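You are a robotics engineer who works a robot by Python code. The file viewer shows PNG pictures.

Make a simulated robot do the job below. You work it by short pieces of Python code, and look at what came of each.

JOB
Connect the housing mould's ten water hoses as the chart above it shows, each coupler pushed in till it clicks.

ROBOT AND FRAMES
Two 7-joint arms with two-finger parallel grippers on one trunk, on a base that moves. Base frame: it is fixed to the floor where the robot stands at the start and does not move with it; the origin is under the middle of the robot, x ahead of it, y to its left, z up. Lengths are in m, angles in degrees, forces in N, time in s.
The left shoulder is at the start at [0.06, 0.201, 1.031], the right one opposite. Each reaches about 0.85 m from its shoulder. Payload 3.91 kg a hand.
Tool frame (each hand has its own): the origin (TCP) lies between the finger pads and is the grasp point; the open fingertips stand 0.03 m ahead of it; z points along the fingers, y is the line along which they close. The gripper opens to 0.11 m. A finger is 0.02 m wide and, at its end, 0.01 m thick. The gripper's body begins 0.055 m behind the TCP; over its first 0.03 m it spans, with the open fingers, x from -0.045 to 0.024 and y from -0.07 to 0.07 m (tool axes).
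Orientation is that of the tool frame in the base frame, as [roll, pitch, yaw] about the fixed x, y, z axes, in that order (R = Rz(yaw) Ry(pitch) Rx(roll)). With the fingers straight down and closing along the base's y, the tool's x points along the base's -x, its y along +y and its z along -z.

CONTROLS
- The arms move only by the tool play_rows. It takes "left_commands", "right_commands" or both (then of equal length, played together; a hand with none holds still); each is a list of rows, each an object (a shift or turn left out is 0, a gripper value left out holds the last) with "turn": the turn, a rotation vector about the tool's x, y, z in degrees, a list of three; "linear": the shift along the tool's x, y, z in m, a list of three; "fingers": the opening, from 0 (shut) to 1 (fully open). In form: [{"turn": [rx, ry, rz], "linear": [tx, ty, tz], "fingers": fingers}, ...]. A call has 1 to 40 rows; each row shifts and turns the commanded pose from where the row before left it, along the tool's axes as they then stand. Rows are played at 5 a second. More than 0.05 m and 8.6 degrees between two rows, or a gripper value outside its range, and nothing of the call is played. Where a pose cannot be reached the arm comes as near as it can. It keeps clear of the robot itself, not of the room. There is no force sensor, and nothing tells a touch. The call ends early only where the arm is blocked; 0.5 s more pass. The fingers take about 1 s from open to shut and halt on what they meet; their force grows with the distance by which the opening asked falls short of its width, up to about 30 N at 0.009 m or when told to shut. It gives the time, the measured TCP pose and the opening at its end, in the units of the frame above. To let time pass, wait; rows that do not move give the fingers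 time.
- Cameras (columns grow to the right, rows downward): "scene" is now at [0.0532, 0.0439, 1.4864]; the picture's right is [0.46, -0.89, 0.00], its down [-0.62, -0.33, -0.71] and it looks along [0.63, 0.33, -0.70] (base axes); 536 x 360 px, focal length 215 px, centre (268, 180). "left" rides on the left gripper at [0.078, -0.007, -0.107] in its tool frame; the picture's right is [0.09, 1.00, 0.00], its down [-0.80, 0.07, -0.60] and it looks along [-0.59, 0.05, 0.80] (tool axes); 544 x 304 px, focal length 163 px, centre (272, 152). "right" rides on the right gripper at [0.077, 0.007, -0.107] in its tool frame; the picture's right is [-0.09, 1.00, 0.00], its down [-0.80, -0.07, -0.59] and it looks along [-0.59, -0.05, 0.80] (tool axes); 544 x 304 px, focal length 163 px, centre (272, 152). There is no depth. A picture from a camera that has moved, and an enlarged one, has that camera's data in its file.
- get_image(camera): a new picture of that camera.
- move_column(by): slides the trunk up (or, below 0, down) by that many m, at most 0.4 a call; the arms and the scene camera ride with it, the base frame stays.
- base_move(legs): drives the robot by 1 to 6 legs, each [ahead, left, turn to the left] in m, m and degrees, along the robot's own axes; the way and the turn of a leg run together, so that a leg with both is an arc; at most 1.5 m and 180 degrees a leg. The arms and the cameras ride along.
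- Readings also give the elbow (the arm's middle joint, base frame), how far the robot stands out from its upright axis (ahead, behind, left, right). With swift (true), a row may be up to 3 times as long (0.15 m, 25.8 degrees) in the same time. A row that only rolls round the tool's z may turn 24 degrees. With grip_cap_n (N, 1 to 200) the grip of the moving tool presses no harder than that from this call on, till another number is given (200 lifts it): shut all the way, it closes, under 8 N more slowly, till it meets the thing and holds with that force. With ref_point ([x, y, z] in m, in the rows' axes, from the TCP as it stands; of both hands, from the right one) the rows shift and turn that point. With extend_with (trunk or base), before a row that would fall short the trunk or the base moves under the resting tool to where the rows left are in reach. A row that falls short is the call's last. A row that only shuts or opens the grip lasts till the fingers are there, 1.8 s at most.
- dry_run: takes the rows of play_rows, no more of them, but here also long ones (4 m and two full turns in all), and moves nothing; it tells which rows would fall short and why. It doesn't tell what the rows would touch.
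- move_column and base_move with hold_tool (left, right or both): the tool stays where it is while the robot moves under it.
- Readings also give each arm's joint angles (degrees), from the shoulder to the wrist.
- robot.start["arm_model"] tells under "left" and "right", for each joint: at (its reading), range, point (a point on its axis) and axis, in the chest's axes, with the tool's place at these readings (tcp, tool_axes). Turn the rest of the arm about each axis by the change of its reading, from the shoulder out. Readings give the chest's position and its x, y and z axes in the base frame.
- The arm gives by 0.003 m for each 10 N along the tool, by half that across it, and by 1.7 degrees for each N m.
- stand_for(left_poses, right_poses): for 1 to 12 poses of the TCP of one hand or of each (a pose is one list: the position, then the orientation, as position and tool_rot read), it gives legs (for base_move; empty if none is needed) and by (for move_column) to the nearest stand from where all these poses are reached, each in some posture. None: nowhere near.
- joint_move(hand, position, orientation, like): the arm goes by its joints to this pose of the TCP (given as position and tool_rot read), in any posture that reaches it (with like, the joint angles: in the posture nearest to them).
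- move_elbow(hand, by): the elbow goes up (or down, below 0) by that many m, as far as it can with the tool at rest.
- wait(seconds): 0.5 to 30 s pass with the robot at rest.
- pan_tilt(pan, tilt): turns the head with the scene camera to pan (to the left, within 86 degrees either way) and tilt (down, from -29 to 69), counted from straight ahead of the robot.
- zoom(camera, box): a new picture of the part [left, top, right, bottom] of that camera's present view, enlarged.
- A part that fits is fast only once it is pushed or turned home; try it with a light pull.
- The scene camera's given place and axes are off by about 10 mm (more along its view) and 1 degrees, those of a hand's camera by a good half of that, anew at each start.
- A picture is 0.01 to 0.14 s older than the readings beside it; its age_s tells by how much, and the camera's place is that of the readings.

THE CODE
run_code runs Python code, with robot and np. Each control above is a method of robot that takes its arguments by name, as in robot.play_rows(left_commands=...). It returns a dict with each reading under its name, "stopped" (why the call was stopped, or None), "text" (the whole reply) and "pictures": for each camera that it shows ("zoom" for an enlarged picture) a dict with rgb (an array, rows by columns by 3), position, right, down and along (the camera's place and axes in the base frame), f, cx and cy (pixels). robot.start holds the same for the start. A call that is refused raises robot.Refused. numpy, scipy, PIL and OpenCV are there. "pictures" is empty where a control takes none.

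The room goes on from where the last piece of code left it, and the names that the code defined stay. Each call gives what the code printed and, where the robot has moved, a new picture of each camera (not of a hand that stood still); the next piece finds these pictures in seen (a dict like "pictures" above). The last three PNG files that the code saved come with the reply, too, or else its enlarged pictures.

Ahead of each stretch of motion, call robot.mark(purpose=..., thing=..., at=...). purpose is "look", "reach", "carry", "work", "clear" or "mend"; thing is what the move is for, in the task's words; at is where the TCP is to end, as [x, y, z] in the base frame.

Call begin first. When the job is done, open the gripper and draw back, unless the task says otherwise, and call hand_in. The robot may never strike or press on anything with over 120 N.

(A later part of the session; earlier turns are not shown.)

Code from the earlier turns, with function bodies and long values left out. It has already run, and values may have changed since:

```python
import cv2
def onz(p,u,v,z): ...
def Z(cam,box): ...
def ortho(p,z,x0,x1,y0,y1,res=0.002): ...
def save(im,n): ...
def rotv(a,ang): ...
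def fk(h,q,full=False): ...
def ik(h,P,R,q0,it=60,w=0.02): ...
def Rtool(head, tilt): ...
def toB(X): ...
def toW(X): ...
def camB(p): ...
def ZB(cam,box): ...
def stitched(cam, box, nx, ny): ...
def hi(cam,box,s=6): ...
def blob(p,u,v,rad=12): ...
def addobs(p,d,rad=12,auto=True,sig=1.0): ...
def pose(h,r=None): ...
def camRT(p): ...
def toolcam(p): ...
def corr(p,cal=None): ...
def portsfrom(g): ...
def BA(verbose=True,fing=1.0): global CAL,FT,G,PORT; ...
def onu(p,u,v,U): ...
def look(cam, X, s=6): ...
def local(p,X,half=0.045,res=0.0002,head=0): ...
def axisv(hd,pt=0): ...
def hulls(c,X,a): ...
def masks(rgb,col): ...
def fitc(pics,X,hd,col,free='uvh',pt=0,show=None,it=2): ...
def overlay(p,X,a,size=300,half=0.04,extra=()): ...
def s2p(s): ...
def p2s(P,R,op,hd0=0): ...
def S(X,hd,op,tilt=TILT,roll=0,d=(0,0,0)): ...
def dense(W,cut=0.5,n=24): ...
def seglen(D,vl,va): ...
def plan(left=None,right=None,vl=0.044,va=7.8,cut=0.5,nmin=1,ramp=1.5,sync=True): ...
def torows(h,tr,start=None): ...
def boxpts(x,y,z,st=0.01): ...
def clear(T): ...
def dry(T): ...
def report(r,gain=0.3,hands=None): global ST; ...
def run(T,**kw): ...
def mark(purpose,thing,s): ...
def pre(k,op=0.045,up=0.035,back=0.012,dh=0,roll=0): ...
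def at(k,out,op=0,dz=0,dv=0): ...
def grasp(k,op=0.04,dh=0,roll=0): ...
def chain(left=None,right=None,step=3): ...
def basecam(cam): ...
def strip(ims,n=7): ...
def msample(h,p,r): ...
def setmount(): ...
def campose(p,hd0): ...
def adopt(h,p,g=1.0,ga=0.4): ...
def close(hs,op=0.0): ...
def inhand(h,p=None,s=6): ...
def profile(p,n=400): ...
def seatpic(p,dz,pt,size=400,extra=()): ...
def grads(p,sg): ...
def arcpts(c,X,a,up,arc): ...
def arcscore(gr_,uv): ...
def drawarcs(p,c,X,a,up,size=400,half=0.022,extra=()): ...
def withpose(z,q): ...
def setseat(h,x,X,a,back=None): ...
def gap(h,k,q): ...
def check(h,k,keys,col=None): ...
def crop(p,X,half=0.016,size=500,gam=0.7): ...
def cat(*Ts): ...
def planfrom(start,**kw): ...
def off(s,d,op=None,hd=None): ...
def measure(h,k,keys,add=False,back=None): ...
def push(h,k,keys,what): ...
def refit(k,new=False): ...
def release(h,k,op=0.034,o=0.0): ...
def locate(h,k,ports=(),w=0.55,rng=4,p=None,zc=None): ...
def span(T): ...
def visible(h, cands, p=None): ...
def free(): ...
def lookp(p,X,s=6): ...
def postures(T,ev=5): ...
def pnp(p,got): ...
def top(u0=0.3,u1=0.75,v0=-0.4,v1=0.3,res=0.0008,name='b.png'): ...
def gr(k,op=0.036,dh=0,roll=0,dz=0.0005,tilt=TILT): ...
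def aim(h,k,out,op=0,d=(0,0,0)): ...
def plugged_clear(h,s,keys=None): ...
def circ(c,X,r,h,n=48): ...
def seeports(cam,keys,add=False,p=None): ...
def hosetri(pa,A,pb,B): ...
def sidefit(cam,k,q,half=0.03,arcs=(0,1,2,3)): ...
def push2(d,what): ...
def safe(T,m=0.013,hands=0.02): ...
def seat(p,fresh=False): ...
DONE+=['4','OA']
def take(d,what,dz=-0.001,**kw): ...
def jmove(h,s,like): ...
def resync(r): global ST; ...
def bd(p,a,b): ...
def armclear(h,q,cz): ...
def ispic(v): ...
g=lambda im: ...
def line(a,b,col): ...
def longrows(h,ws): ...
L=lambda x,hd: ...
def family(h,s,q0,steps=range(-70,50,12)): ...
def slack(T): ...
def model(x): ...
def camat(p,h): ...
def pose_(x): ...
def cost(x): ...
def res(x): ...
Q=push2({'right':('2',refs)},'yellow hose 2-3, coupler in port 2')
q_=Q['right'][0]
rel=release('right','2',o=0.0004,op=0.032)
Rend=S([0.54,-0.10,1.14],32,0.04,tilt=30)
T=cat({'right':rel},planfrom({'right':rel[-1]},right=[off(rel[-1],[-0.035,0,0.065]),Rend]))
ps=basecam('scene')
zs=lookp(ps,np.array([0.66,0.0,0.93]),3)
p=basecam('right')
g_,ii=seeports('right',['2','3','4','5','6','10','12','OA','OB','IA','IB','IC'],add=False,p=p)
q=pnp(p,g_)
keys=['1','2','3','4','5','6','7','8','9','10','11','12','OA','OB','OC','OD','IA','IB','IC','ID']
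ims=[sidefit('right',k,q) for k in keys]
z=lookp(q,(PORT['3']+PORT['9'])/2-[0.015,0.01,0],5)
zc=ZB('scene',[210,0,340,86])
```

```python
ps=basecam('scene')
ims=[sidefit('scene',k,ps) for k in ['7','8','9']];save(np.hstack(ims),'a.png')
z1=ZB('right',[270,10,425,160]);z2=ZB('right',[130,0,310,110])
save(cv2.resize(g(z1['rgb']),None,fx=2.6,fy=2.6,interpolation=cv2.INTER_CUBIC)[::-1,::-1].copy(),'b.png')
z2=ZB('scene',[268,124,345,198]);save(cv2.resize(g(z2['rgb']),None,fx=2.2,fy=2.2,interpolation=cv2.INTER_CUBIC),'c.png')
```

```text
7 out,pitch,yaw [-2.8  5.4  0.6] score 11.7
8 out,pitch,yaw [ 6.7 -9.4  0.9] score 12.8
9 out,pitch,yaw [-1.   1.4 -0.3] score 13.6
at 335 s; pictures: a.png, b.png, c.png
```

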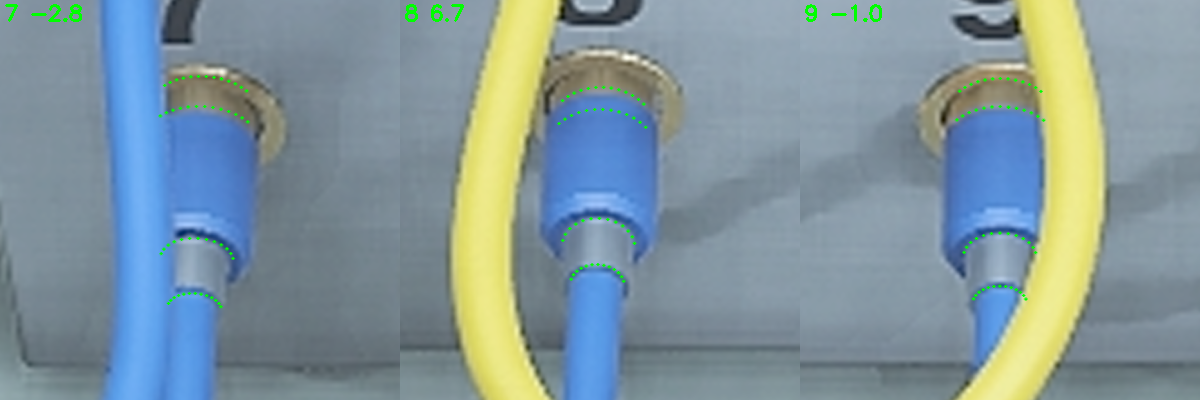

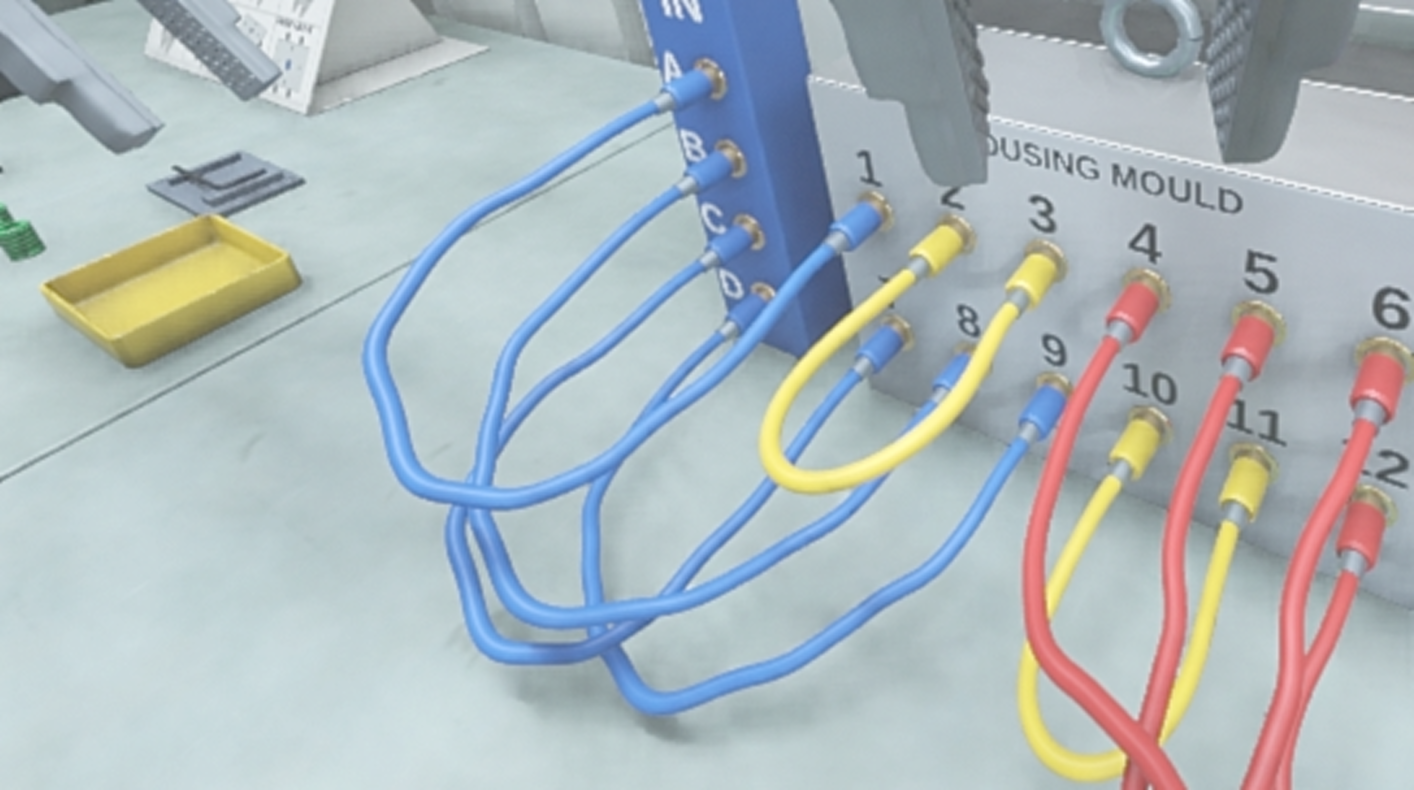

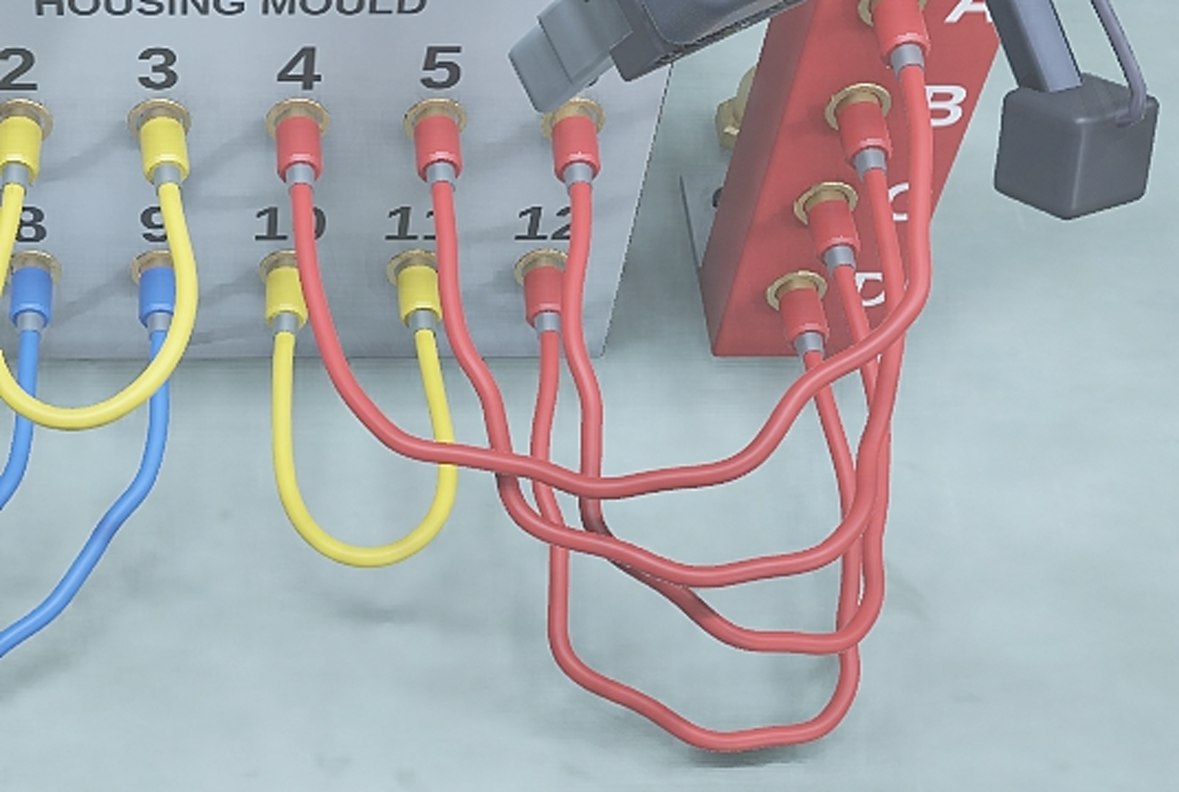

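Request:
hand_in()

```text
Handed in.
```

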